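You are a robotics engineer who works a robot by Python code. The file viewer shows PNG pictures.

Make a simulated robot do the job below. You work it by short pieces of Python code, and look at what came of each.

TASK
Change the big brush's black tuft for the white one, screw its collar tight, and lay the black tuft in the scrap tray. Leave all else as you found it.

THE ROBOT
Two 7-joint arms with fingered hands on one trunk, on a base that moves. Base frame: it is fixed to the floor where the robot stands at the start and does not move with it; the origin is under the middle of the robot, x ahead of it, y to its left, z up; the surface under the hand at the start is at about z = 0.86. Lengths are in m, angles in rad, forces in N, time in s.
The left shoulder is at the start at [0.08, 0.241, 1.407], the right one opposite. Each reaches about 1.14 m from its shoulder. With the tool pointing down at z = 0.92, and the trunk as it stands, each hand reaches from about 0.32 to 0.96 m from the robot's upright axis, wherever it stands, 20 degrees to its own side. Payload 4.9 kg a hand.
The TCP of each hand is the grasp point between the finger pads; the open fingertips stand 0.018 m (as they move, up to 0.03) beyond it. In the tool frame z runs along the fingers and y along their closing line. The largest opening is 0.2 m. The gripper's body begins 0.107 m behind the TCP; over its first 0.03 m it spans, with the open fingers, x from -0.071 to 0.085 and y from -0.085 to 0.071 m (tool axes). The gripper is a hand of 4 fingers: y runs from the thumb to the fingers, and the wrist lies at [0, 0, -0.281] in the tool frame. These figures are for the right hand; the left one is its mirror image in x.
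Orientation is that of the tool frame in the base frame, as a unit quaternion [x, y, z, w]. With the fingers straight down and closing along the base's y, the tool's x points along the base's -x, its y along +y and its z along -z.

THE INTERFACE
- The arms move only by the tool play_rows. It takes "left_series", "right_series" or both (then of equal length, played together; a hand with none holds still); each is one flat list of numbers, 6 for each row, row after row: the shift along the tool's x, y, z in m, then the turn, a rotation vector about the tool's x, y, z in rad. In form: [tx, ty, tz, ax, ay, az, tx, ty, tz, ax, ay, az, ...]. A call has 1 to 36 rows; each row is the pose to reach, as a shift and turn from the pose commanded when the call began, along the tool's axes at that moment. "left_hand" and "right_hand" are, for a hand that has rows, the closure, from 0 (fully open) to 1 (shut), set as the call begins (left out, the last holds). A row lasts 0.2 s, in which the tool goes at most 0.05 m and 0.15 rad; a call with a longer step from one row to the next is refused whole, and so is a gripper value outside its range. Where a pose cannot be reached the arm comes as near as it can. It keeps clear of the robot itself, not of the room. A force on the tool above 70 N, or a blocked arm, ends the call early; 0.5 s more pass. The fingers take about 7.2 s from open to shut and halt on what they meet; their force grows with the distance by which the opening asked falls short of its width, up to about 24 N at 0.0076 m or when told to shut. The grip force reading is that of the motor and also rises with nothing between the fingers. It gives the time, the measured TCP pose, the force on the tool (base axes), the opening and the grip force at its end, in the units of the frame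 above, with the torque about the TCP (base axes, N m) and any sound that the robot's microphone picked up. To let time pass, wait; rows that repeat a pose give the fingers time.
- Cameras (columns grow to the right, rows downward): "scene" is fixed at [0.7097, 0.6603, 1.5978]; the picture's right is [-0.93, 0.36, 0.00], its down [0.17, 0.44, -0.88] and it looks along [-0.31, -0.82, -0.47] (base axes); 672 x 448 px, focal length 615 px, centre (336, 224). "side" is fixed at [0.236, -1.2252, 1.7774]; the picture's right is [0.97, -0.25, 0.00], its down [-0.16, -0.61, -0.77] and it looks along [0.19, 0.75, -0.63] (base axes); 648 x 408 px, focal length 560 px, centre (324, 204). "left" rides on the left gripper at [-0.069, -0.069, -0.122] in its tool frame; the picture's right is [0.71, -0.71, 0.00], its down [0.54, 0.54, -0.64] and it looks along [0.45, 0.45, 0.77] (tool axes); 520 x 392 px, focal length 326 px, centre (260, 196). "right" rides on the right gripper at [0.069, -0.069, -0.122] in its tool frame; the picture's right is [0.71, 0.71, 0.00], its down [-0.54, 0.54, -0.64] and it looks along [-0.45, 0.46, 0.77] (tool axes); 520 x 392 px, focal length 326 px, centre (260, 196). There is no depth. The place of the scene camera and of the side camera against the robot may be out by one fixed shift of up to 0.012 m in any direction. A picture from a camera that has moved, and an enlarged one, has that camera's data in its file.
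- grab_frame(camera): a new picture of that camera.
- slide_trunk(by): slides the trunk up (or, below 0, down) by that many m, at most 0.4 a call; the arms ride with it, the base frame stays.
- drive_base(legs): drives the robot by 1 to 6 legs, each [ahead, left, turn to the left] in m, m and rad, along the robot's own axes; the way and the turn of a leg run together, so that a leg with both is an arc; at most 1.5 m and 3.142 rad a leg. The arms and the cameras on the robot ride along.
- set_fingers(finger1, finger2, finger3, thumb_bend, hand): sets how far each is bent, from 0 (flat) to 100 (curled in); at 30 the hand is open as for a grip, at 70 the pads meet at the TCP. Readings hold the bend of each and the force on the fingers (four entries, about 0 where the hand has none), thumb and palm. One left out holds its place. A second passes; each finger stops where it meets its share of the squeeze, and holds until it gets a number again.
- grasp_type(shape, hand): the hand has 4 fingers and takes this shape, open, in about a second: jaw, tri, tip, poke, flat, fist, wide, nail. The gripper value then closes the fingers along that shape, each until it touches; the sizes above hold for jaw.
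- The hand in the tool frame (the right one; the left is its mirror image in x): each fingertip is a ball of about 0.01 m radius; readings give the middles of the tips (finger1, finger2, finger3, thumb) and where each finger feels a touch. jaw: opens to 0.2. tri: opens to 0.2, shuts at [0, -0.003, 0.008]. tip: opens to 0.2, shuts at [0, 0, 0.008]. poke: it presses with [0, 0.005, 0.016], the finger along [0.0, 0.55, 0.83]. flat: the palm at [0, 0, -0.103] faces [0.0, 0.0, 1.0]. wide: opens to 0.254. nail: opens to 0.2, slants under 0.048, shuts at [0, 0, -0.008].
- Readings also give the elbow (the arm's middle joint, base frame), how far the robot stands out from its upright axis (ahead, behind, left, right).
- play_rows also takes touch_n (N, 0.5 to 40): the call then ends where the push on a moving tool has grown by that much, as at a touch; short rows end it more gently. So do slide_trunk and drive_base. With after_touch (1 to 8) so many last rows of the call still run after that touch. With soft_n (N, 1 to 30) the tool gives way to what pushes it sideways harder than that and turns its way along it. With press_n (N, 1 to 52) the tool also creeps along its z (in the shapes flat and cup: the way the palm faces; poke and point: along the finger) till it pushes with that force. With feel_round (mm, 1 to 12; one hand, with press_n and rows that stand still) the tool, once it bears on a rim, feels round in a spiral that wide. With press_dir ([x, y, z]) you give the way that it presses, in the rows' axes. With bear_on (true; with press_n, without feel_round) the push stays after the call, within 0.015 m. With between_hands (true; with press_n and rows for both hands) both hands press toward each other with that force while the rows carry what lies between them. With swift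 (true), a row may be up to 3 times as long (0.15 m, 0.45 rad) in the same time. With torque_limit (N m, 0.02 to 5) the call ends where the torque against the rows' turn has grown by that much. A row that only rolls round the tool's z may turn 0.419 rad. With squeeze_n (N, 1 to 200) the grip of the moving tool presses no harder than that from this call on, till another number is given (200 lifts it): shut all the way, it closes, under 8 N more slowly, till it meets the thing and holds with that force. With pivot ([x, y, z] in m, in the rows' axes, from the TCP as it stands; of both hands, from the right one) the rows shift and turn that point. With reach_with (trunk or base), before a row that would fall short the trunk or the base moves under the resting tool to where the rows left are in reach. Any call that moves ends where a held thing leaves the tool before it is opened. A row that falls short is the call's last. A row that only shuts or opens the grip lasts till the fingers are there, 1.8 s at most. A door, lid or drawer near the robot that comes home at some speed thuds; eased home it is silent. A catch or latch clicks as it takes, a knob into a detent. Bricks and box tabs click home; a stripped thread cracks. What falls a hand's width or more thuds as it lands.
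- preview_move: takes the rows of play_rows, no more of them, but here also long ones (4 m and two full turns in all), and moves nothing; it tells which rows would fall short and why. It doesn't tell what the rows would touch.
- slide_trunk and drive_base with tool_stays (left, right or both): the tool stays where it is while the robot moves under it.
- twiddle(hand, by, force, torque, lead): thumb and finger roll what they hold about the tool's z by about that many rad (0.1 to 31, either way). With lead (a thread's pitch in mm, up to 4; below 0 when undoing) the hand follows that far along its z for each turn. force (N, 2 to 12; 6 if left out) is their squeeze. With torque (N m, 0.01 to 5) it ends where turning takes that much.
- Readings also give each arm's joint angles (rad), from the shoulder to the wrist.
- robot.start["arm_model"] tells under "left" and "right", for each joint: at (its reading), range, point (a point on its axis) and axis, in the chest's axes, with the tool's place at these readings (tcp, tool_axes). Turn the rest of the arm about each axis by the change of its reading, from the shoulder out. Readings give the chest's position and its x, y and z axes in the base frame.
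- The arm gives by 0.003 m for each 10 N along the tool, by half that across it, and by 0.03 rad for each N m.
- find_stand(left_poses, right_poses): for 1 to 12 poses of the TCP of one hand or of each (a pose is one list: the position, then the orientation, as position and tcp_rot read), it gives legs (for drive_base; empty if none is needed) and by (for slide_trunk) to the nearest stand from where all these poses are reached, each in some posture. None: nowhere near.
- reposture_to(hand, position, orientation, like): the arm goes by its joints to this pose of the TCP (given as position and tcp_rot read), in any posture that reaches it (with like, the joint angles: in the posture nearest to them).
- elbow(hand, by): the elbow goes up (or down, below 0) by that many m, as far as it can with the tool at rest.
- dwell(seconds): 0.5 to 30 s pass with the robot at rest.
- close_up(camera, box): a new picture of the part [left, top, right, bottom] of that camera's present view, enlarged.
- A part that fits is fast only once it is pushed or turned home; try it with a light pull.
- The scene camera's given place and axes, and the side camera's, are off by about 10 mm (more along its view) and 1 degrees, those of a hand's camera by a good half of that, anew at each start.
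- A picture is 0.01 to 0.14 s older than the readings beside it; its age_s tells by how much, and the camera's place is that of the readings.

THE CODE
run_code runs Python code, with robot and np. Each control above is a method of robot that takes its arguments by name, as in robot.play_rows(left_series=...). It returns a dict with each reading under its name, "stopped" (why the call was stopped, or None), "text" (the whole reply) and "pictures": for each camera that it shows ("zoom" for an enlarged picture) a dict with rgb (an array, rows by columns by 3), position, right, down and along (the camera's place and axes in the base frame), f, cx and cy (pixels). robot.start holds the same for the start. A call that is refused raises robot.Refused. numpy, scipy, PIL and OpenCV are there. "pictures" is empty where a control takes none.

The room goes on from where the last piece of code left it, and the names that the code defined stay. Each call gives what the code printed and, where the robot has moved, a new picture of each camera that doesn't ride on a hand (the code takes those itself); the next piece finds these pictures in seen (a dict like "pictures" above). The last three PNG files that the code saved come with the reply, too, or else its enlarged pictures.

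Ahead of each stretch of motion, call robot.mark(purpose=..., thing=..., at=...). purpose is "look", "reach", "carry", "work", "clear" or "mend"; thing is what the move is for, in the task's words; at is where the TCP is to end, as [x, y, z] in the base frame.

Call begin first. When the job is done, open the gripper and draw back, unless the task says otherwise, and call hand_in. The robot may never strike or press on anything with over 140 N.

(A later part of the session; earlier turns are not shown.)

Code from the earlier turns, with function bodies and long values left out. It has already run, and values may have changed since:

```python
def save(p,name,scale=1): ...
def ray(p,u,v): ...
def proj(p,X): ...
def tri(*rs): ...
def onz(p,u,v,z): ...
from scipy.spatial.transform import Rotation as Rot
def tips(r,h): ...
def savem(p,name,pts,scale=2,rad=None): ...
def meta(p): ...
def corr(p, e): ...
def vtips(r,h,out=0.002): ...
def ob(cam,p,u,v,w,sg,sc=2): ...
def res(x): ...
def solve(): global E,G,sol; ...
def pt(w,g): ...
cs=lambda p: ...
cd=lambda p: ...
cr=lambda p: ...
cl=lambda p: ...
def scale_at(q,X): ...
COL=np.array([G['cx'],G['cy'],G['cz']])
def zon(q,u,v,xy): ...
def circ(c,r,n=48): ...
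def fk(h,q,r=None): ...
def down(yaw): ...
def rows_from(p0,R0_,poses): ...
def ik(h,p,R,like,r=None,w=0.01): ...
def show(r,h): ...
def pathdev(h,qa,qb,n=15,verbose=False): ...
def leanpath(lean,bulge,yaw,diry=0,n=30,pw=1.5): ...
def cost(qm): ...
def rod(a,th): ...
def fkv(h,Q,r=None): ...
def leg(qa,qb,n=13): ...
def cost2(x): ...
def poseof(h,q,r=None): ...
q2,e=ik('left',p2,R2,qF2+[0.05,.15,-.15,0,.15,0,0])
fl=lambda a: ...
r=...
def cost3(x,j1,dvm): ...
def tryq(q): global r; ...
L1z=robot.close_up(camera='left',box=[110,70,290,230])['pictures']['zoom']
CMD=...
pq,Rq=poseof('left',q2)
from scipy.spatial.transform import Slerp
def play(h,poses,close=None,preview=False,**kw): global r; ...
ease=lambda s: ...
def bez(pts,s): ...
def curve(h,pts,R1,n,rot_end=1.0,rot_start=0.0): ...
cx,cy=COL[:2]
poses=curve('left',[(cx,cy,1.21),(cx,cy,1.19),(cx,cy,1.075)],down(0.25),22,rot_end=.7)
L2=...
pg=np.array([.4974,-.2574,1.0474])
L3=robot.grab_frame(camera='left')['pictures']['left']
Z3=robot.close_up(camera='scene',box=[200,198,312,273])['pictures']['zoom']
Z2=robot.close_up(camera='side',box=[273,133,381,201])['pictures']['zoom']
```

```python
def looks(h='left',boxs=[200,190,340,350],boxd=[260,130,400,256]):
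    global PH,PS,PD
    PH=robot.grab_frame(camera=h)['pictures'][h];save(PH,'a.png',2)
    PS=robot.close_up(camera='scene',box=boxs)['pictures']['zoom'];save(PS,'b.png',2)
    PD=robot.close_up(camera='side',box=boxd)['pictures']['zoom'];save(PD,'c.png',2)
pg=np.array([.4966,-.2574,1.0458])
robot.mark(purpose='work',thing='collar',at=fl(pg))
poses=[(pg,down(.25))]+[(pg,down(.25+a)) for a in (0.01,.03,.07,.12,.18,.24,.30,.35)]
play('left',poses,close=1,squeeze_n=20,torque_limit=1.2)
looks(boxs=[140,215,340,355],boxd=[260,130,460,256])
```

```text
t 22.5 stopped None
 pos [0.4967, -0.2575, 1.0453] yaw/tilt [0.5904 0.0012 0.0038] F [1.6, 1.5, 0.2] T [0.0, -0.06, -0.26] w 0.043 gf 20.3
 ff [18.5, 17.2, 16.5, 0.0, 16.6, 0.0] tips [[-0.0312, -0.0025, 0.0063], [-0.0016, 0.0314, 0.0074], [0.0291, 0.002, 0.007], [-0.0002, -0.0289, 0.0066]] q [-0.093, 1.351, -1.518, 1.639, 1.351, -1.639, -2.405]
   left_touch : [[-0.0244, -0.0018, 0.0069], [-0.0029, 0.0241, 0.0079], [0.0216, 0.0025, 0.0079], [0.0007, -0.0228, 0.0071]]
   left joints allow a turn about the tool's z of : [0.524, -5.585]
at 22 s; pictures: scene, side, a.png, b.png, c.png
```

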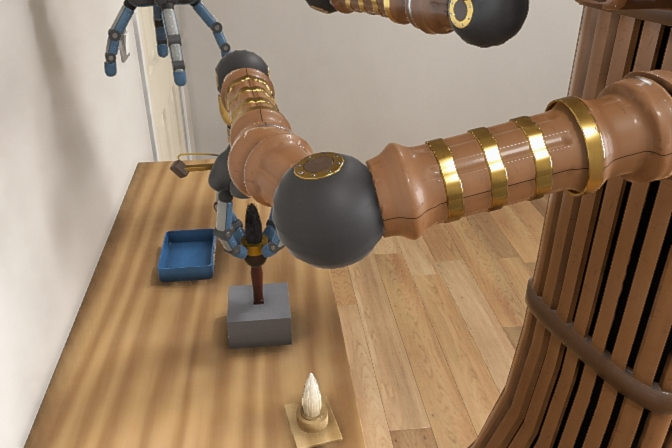

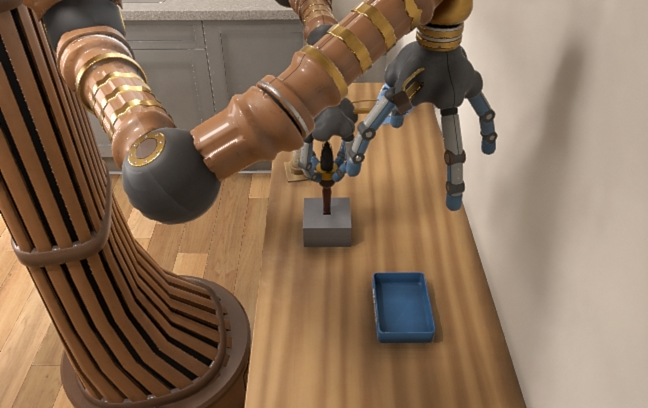

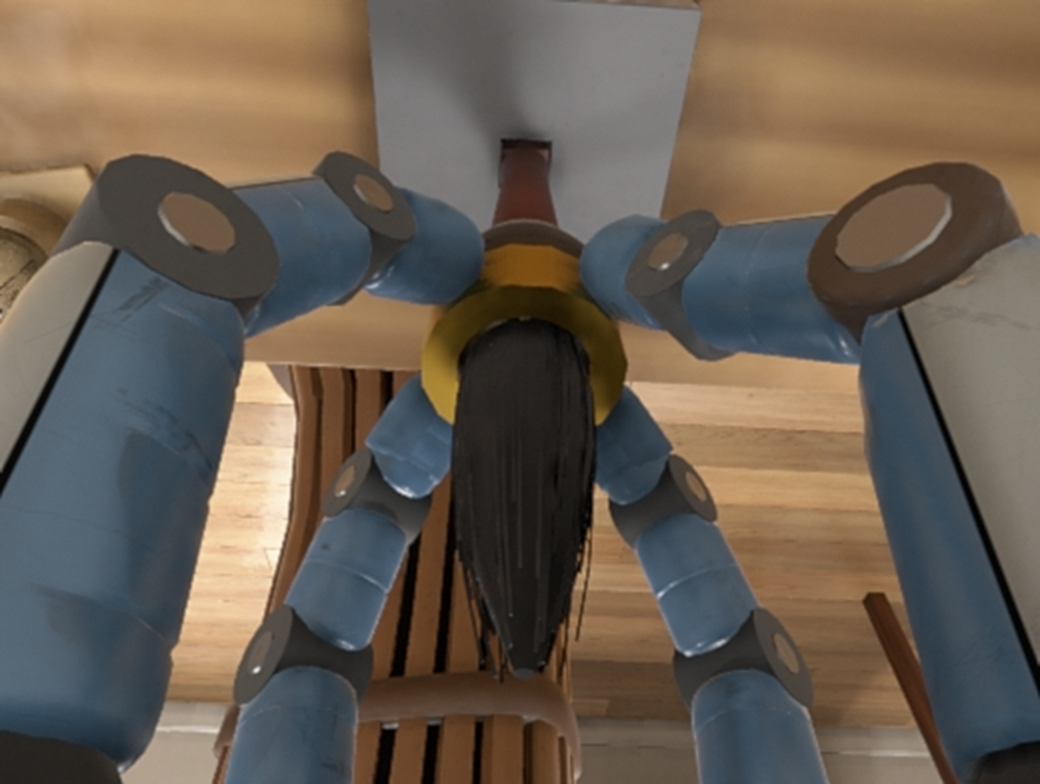

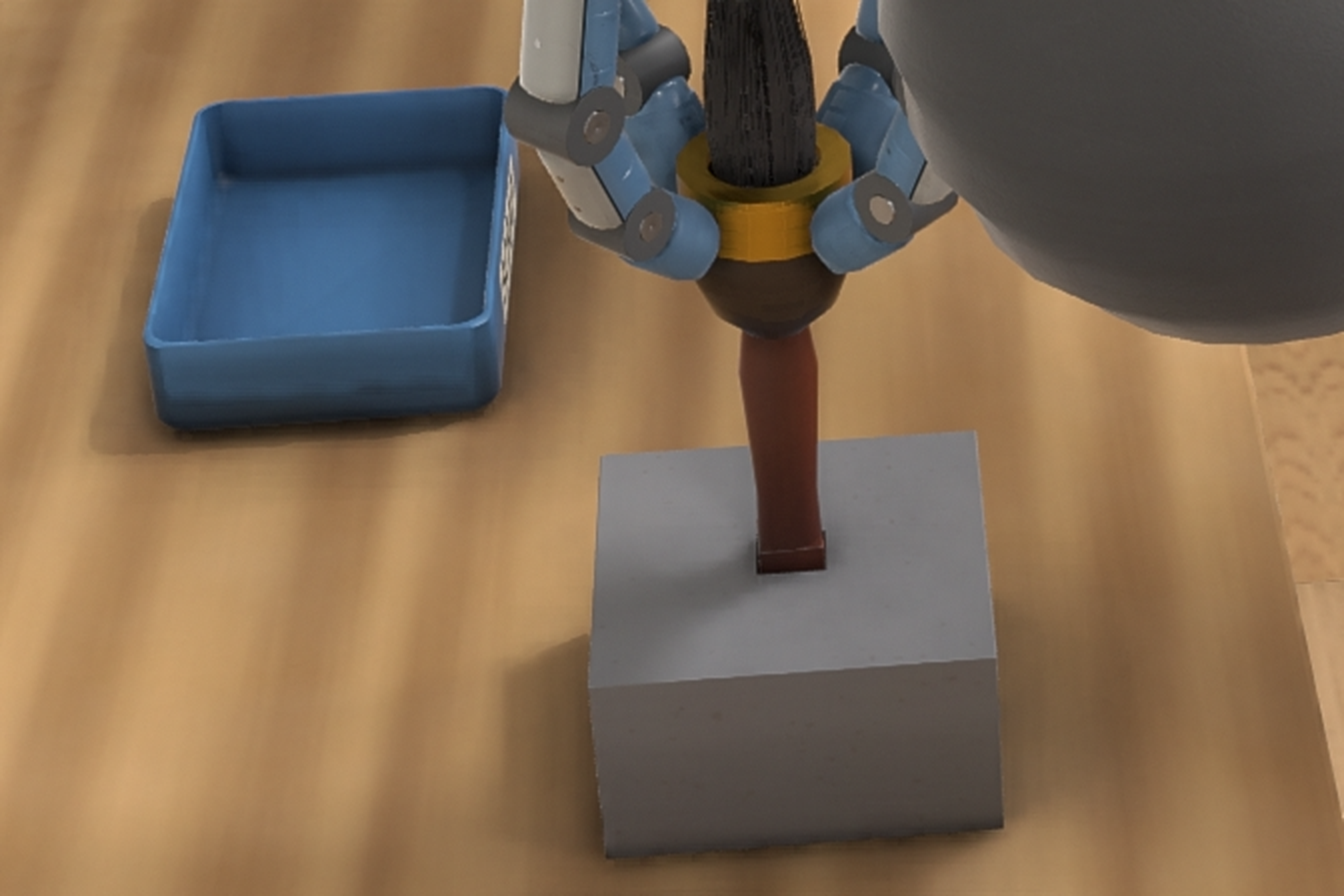

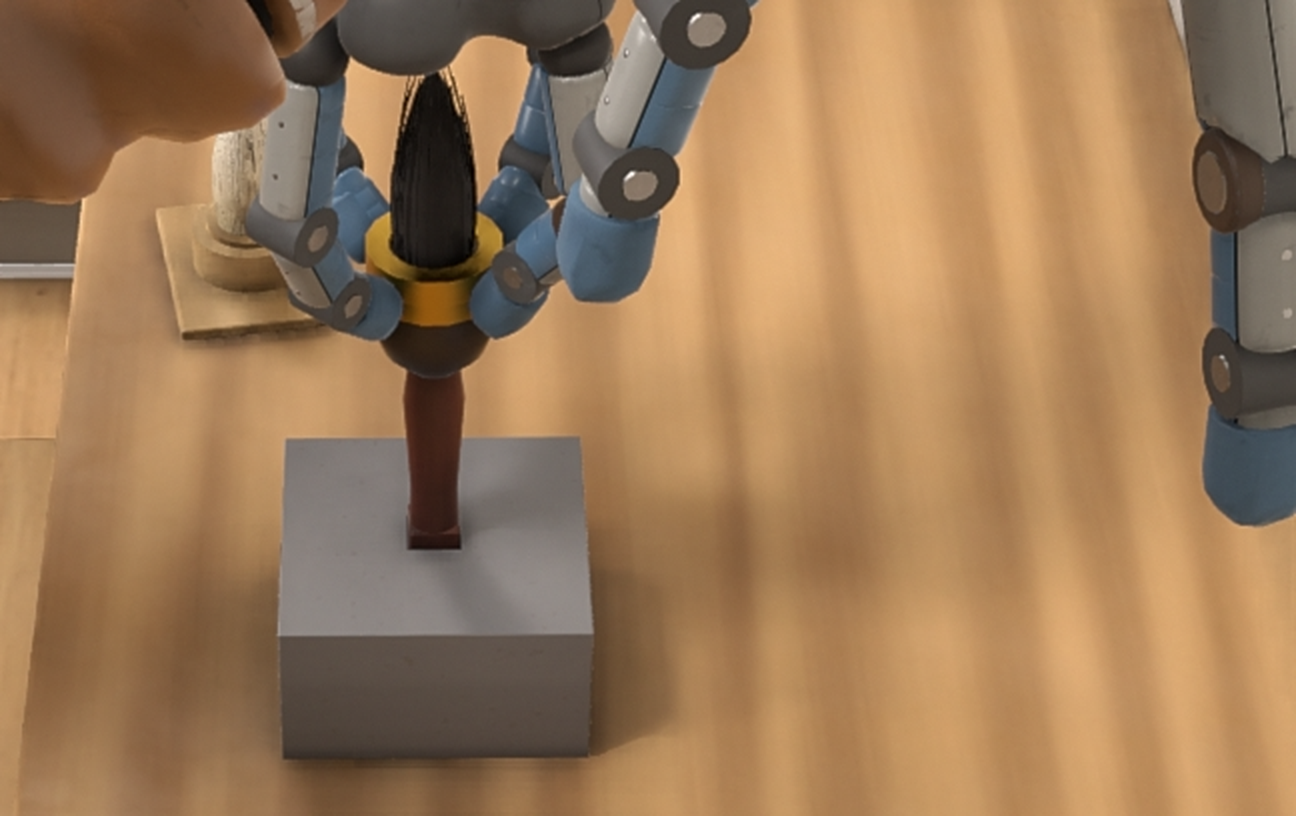

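```python
def turn(h,y0,y1,z1,step=.3,**kw):
    p0=CMD[h][0];n=int(np.ceil(abs(y1-y0)/step))+2
    w=np.ones(n);w[0]=w[-1]=.35;w[1]=w[-2]=.75 if n>3 else w[1];s=np.cumsum(w)/w.sum()
    # rows as pure rolls about the tool's z, unwrapped
    R0_=CMD[h][1];rows=[]
    for k in s: rows+=list(R0_.inv().apply([0,0,(z1-p0[2])*k]))+[0,0,-(y1-y0)*k]
    global r
    r=robot.play_rows(**{h+'_series':fl(rows)},**kw)
    if r['stopped'] is None and 'press_n' not in kw: CMD[h]=(np.array([p0[0],p0[1],z1]),down(y1))
    else: CMD[h]=(np.array(r[h+'_position']),Rot.from_quat(r[h+'_tcp_rot']))
    show(r,h)
def zl(h='left'): looks(h,[200,198,312,273],[273,133,381,201])
turn('left',.6,3.1,1.0458+.001,torque_limit=1.0)
zl()
```

```text
t 25.0 stopped None
 pos [0.4977, -0.2573, 1.0468] yaw/tilt [3.1016 0.0019 0.006 ] F [0.4, 1.1, 1.3] T [0.01, 0.01, -0.03] w 0.0426 gf 20.3
 ff [19.6, 19.5, 17.6, 0.0, 18.8, 0.0] tips [[-0.0313, -0.0002, 0.0077], [0.0008, 0.0314, 0.0079], [0.0294, 0.0003, 0.0066], [-0.0002, -0.0289, 0.0066]] q [-0.108, 1.223, -1.382, 1.637, 1.227, -1.773, 0.065]
   left_touch : [[-0.0241, 0.0023, 0.0078], [-0.0003, 0.024, 0.0071], [0.0227, -0.0014, 0.0069], [-0.0003, -0.0223, 0.0072]]
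   left joints allow a turn about the tool's z of : [3.142, -2.967]
at 25 s; pictures: scene, side, a.png, b.png, c.png
```

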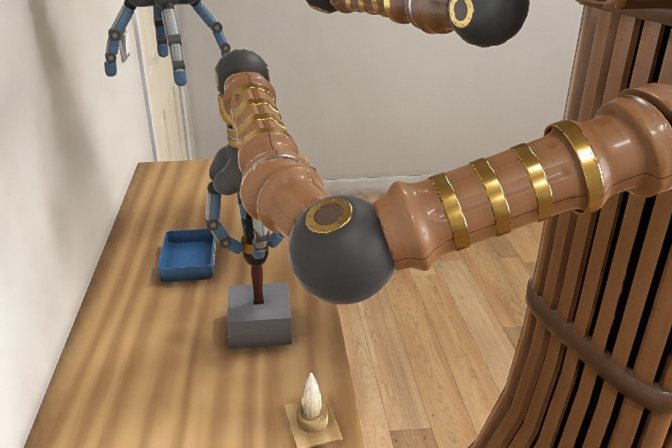

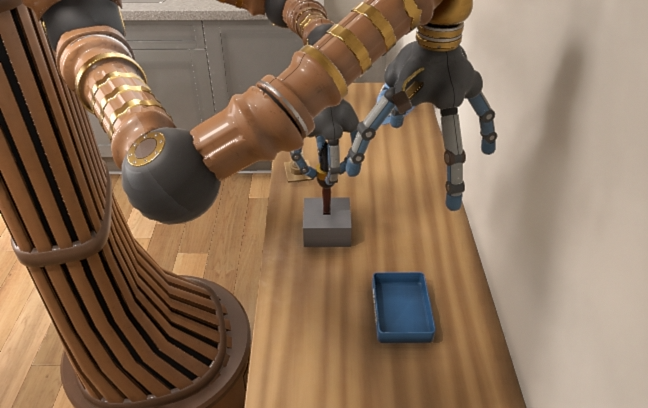

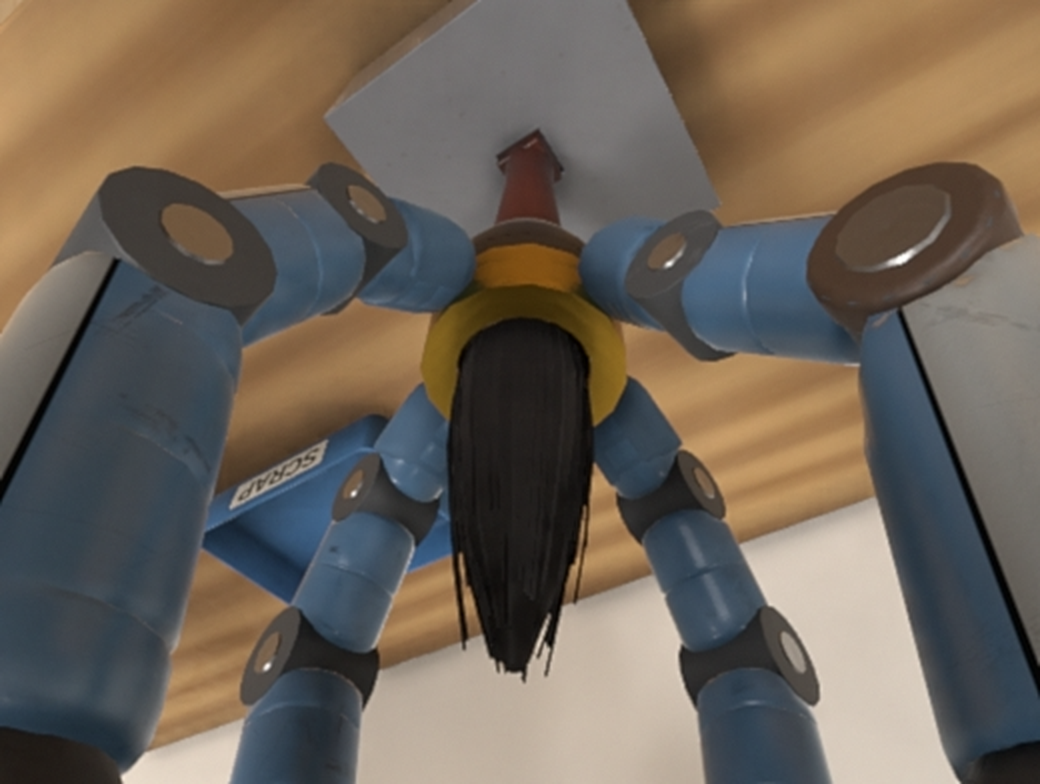

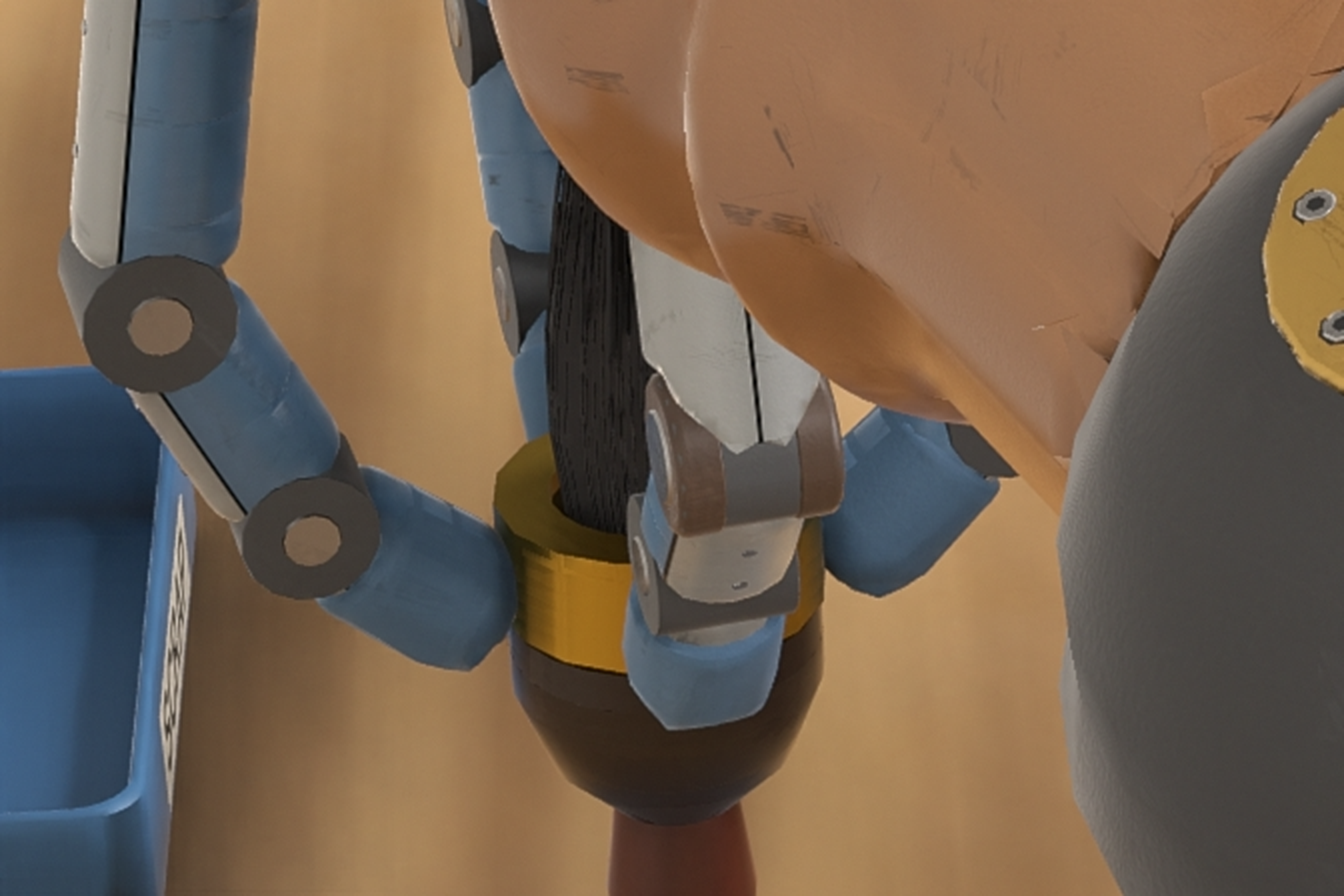

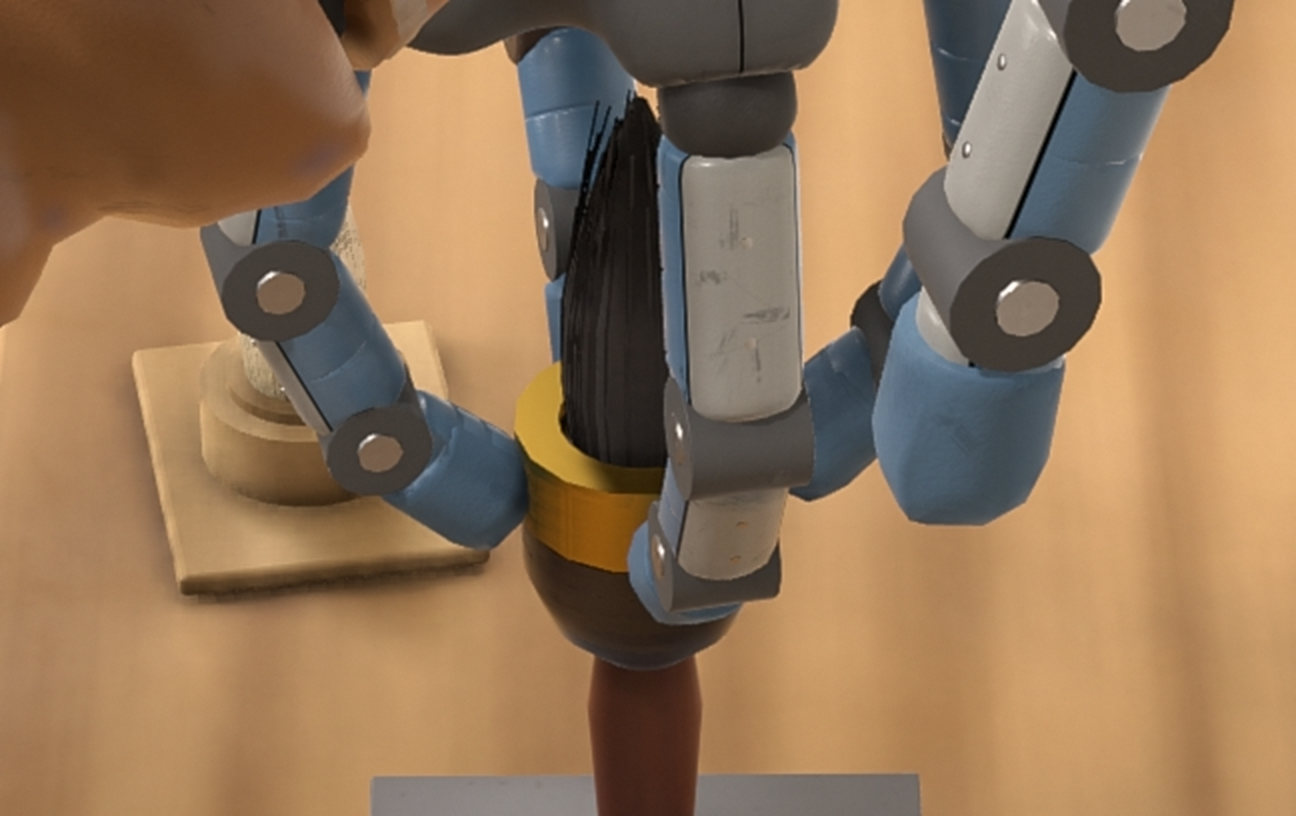

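```python
ecc=np.array([-.0009,.0011,0])
AX=pg+down(.6).apply(ecc)   # where the collar's axis stands, in commanded terms
def turn(h,y0,y1,z1,step=.3,ecc=None,**kw):
    global r
    p0,R0_=CMD[h];n=int(np.ceil(abs(y1-y0)/step))+2
    w=np.ones(n);w[0]=w[-1]=.35
    if n>3: w[1]=w[-2]=.75
    s=np.cumsum(w)/w.sum();rows=[]
    for k in s:
        p=p0.copy()
        if ecc is not None:
            off=p0+down(y0).apply(ecc)-AX
            p=AX-down(y0+(y1-y0)*k).apply(ecc)+off*max(0,1-2*k)
        p[2]=p0[2]+(z1-p0[2])*k
        rows+=list(R0_.inv().apply(p-p0))+[0,0,-(y1-y0)*k]
    r=robot.play_rows(**{h+'_series':fl(rows)},**kw)
    if r['stopped'] is None and 'press_n' not in kw: CMD[h]=(p,down(y1))
    else: CMD[h]=(np.array(r[h+'_position']),Rot.from_quat(r[h+'_tcp_rot']))
    show(r,h)
turn('left',3.1,5.85,1.0468+.0014,ecc=ecc,torque_limit=1.0)
zl()
```

```text
t 27.8 stopped None
 pos [0.4958, -0.2559, 1.0493] yaw/tilt [-0.4293 -0.0009  0.0039] F [0.5, 0.5, -0.6] T [0.03, -0.1, -0.07] w 0.0421 gf 20.1
 ff [20.4, 19.8, 15.7, 0.1, 16.7, 0.1] tips [[-0.0313, -0.0002, 0.0077], [0.0008, 0.0314, 0.0079], [0.0294, 0.0003, 0.0066], [-0.0002, -0.0289, 0.0066]] q [-0.113, 1.192, -1.347, 1.646, 1.192, -1.806, 2.81]
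   left_touch : [[-0.025, 0.0007, 0.0082], [-0.0003, 0.0242, 0.0075], [0.0221, 0.0011, 0.0073], [-0.0012, -0.0213, 0.0068]]
   left joints allow a turn about the tool's z of : [5.76, -0.175]
at 28 s; pictures: scene, side, a.png, b.png, c.png
```

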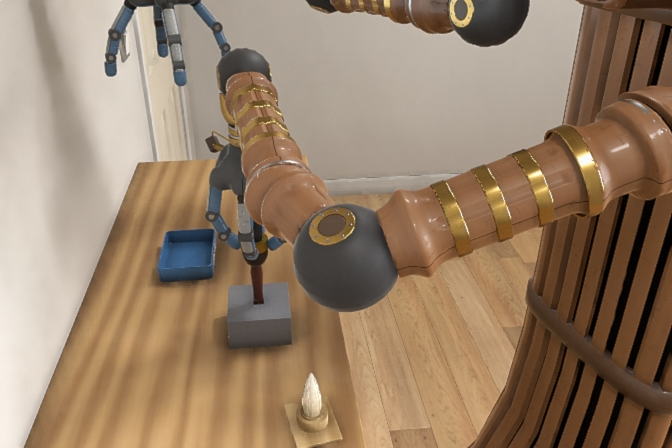

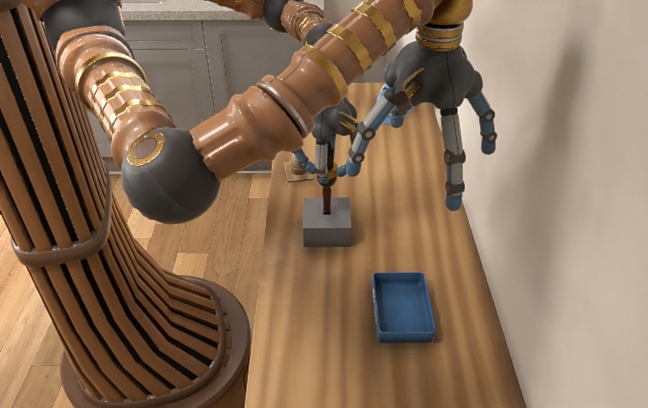

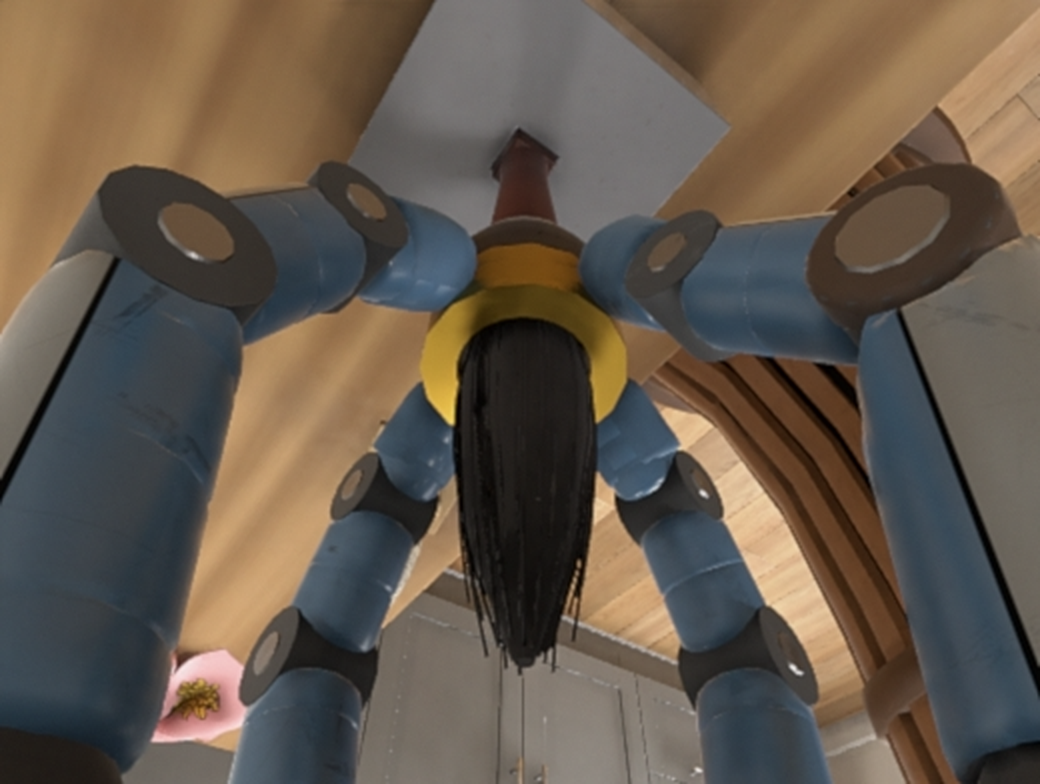

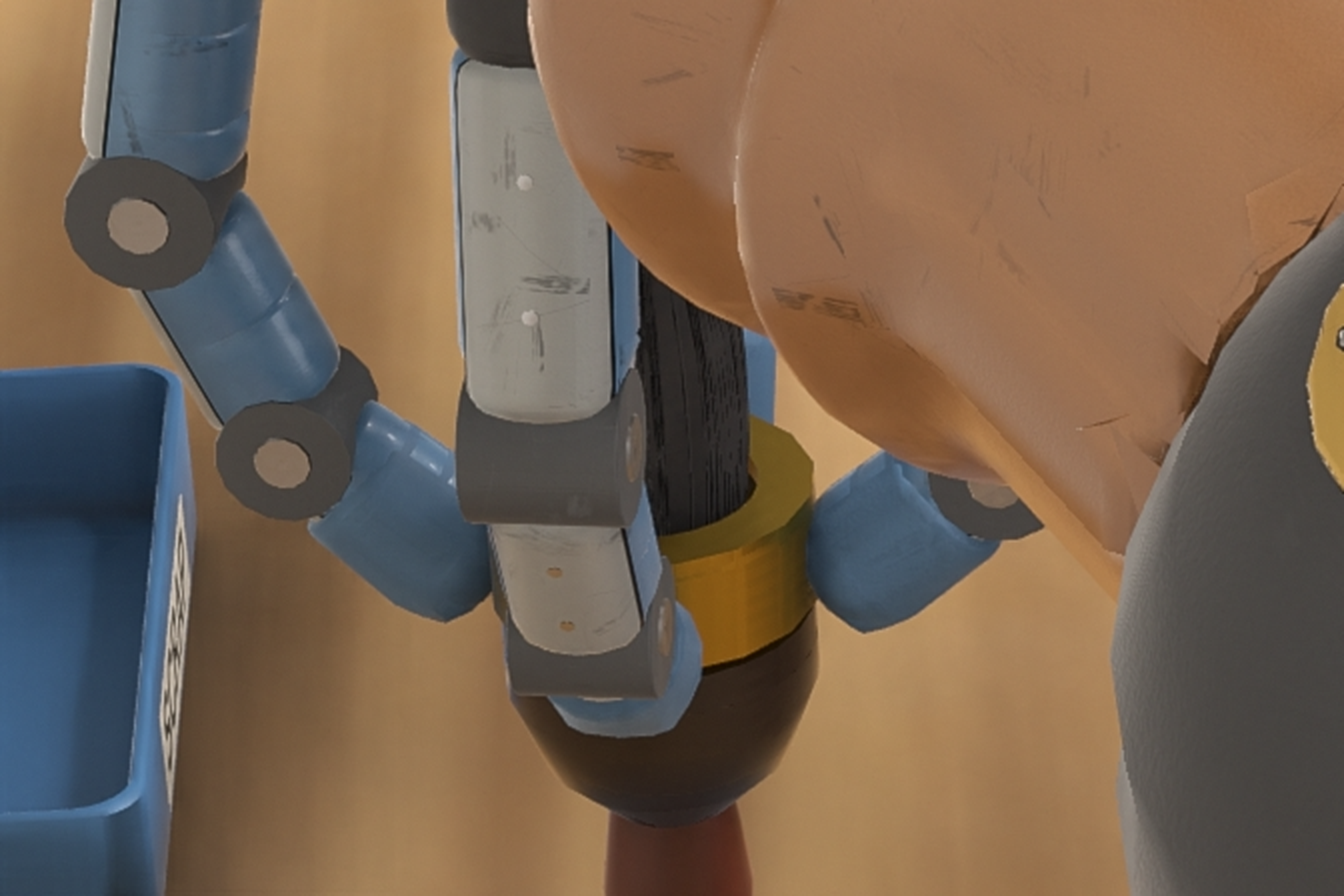

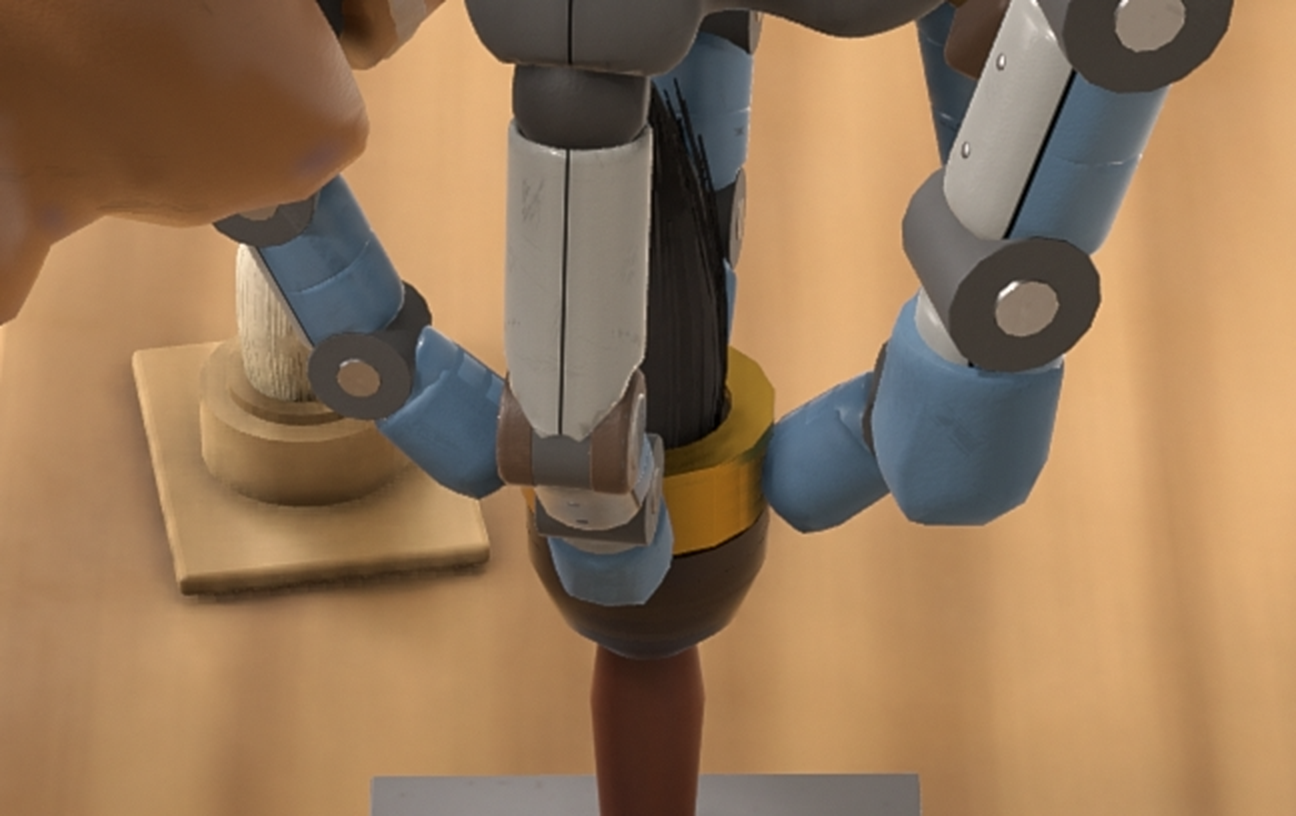

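```python
def regrip(y0,y1,zopen,zgrip,sq,xy=None):
    p=CMD['left'][0].copy();p[2]=zopen
    play('left',[(p,down(y0))],close=1-0.060/0.2)
    assert r['stopped'] is None or 'left' in str(r['stopped'])
    if r['left_grip_width']<0.054: play('left',[(p,down(y0))])
    assert r['left_grip_width']>0.054
    turn('left',y0,y1,zgrip,step=.4,ecc=np.zeros(3))
    assert r['stopped'] is None
    play('left',[CMD['left']],close=1,squeeze_n=sq)
robot.mark(purpose='work',thing='collar',at=[float(AX[0]),float(AX[1]),1.049])
print(AX)
regrip(5.85,0.25,1.0474,1.0492,10)
zl()
```

```text
[ 0.4967 -0.256   1.0458]
t 29.0 stopped None
 pos [0.4947, -0.2565, 1.0475] yaw/tilt [-0.4356 -0.0009  0.0039] F [0.9, -0.5, 0.5] T [-0.02, 0.01, 0.01] w 0.0608 gf 0.1
 ff [0.0, 0.0, 0.0, 0.0, 0.0, 0.0] tips [[-0.0401, 0.0, 0.0082], [0.0004, 0.0402, 0.0077], [0.0392, -0.0003, 0.0087], [0.0002, -0.0389, 0.0084]] q [-0.113, 1.19, -1.347, 1.644, 1.194, -1.806, 2.805]
   left joints allow a turn about the tool's z of : [5.76, -0.175]
t 33.0 stopped None
 pos [0.4968, -0.256, 1.0502] yaw/tilt [ 0.2487  0.0037 -0.0025] F [0.0, 0.4, -0.1] T [-0.01, 0.03, 0.02] w 0.0608 gf 0.0
 ff [0.0, 0.1, 0.0, 0.0, 0.1, 0.0] tips [[-0.0401, 0.0, 0.0082], [0.0004, 0.0402, 0.0077], [0.0405, -0.0004, 0.0076], [0.0002, -0.0389, 0.0084]] q [-0.086, 1.482, -1.642, 1.646, 1.475, -1.501, -2.726]
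   left joints allow a turn about the tool's z of : [0.175, -5.934]
t 34.4 stopped None
 pos [0.4969, -0.2562, 1.0493] yaw/tilt [ 0.2507  0.0037 -0.0025] F [1.2, -0.2, 0.3] T [0.01, 0.03, 0.01] w 0.0438 gf 10.0
 ff [9.1, 8.5, 8.2, 0.0, 7.5, 0.0] tips [[-0.0296, 0.0, 0.0079], [0.0004, 0.0297, 0.008], [0.0312, 0.0002, 0.0081], [0.0004, -0.0304, 0.0071]] q [-0.086, 1.482, -1.642, 1.646, 1.475, -1.501, -2.724]
   left_mean force : [0.1, 0.09, 0.05]
   left_touch : [[-0.0231, -0.0002, 0.0078], [-0.0009, 0.0224, 0.0077], [0.023, 0.0007, 0.0086], [0.0006, -0.0232, 0.0069]]
   right_mean force : [-0.03, 0.19, -0.01]
   left joints allow a turn about the tool's z of : [0.175, -5.934]
at 34 s; pictures: scene, side, a.png, b.png, c.png
```

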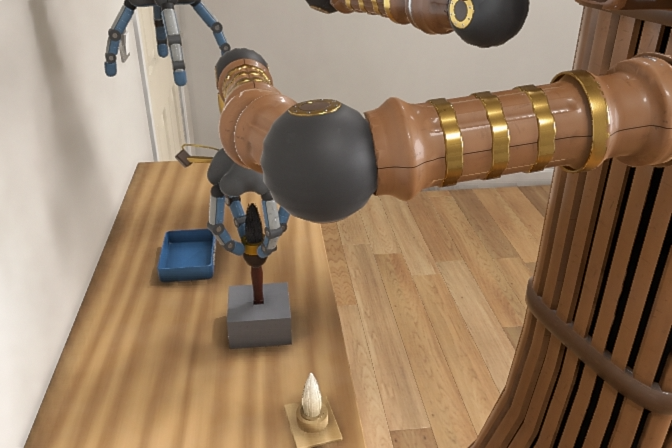

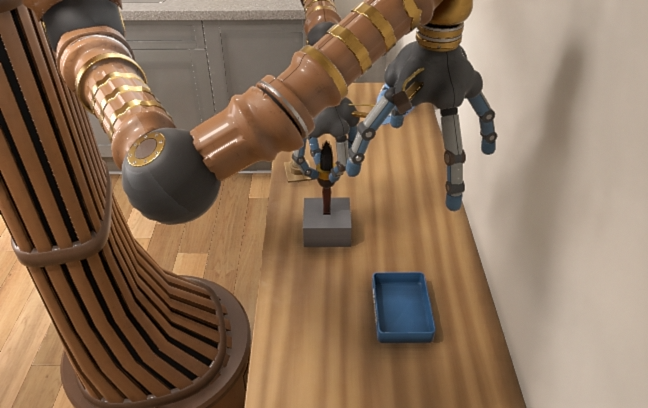

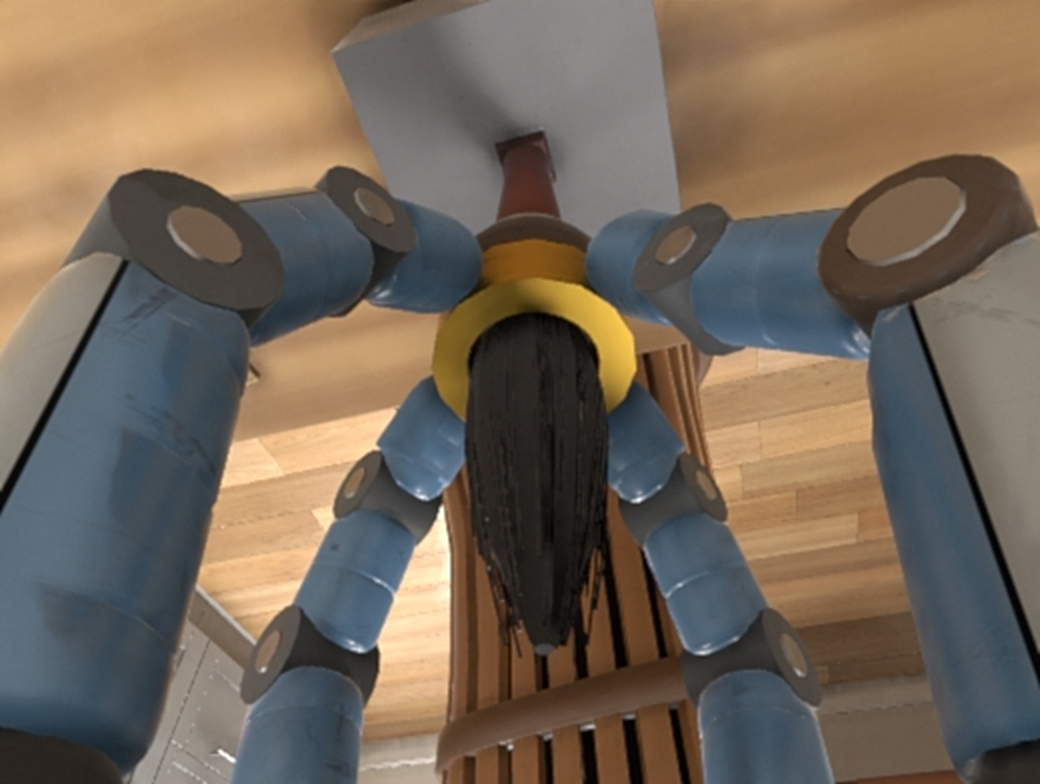

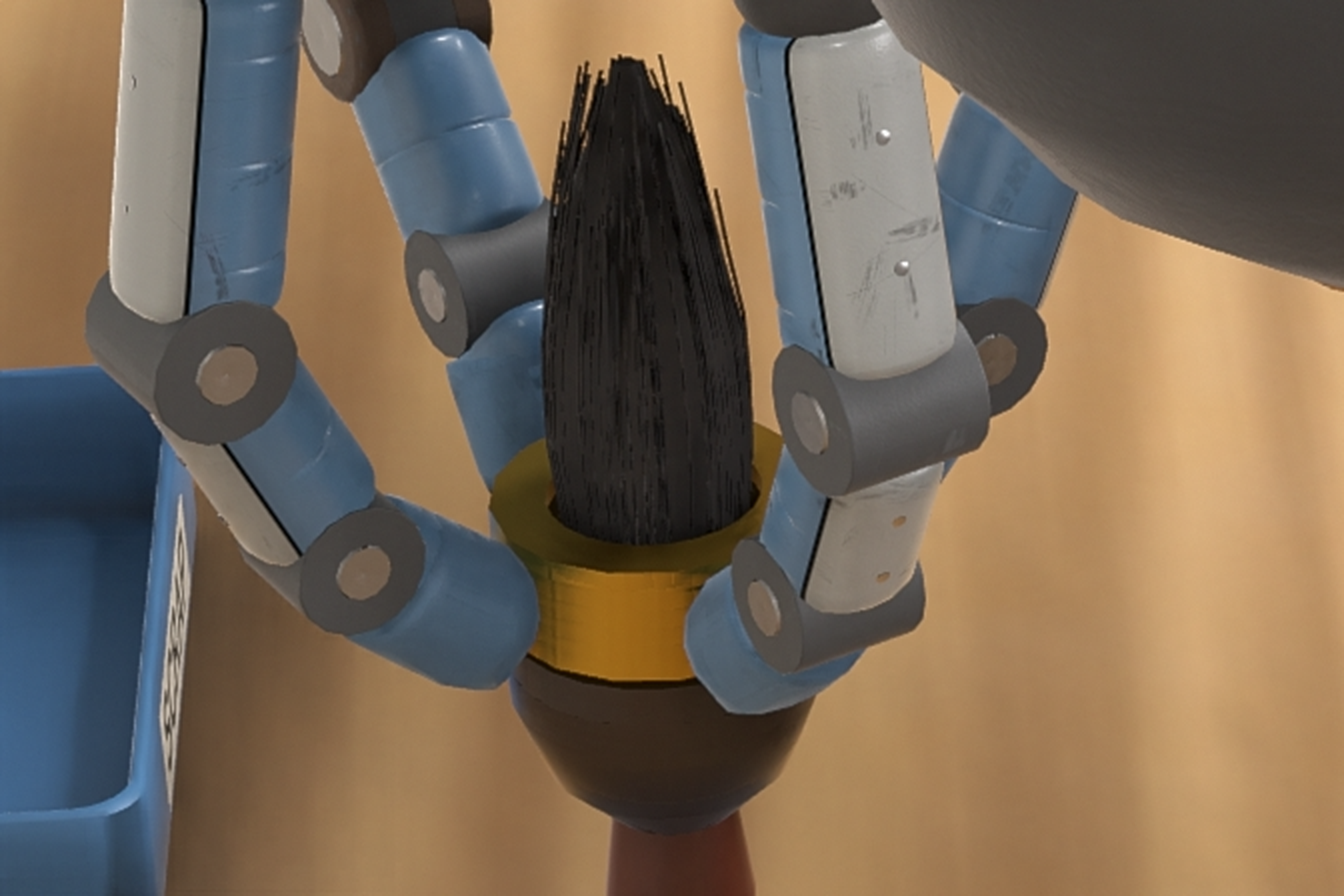

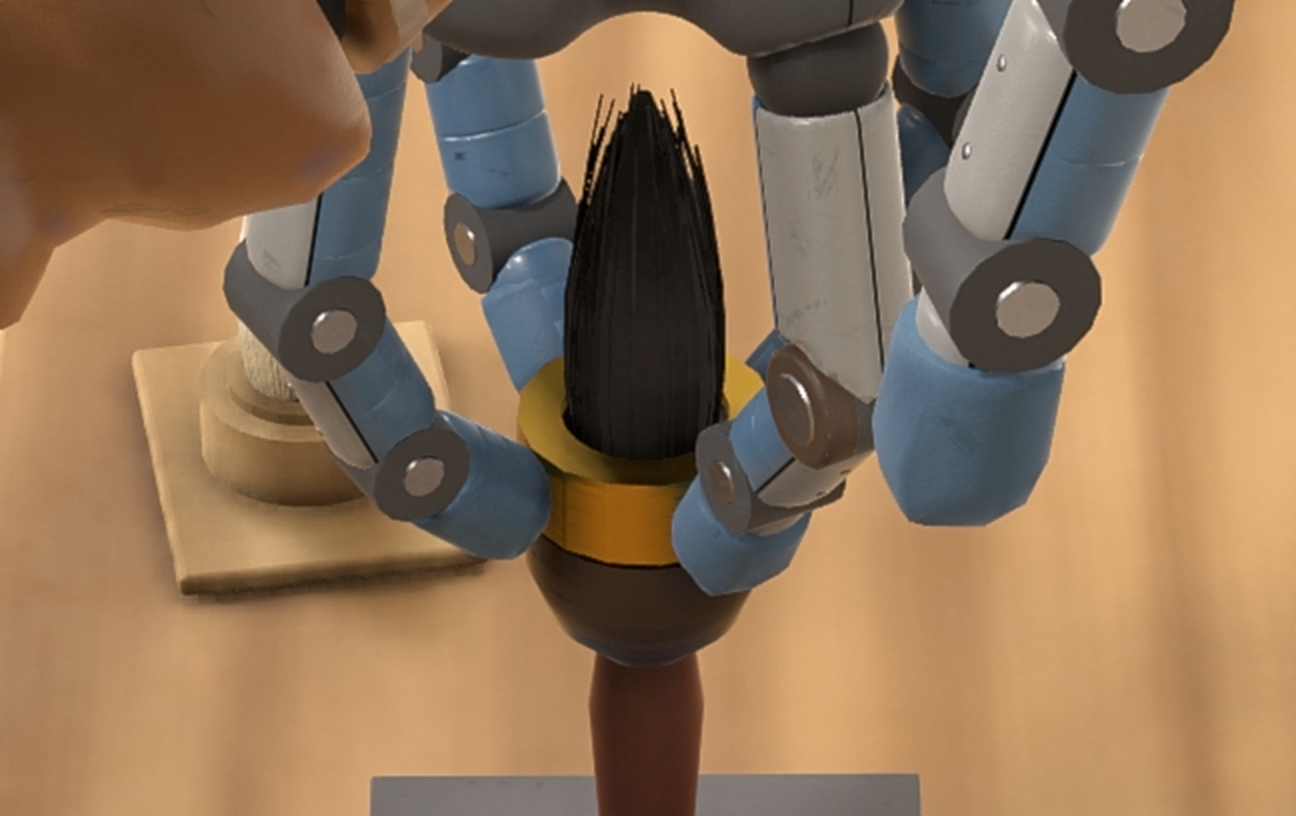

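```python
ecc=np.array([.0004,-.0003,0])
turn('left',.25,5.85,1.0492+.003,ecc=ecc,torque_limit=0.6)
zl()
```

```text
t 38.9 stopped None
 pos [0.4978, -0.256, 1.0521] yaw/tilt [-0.4313  0.0031  0.0048] F [0.1, 0.7, -2.8] T [-0.05, -0.02, -0.01] w 0.0447 gf 10.0
 ff [8.6, 8.4, 8.6, 0.0, 7.5, 0.0] tips [[-0.0296, 0.0, 0.0079], [-0.0006, 0.0311, 0.0066], [0.0308, -0.0001, 0.0069], [0.0004, -0.0304, 0.0071]] q [-0.108, 1.213, -1.358, 1.642, 1.22, -1.794, 2.81]
   left_touch : [[-0.0229, -0.0014, 0.0067], [-0.0008, 0.0227, 0.0069], [0.0228, 0.0013, 0.0073], [0.0016, -0.0228, 0.007]]
   left joints allow a turn about the tool's z of : [5.76, -0.175]
at 39 s; pictures: scene, side, a.png, b.png, c.png
```

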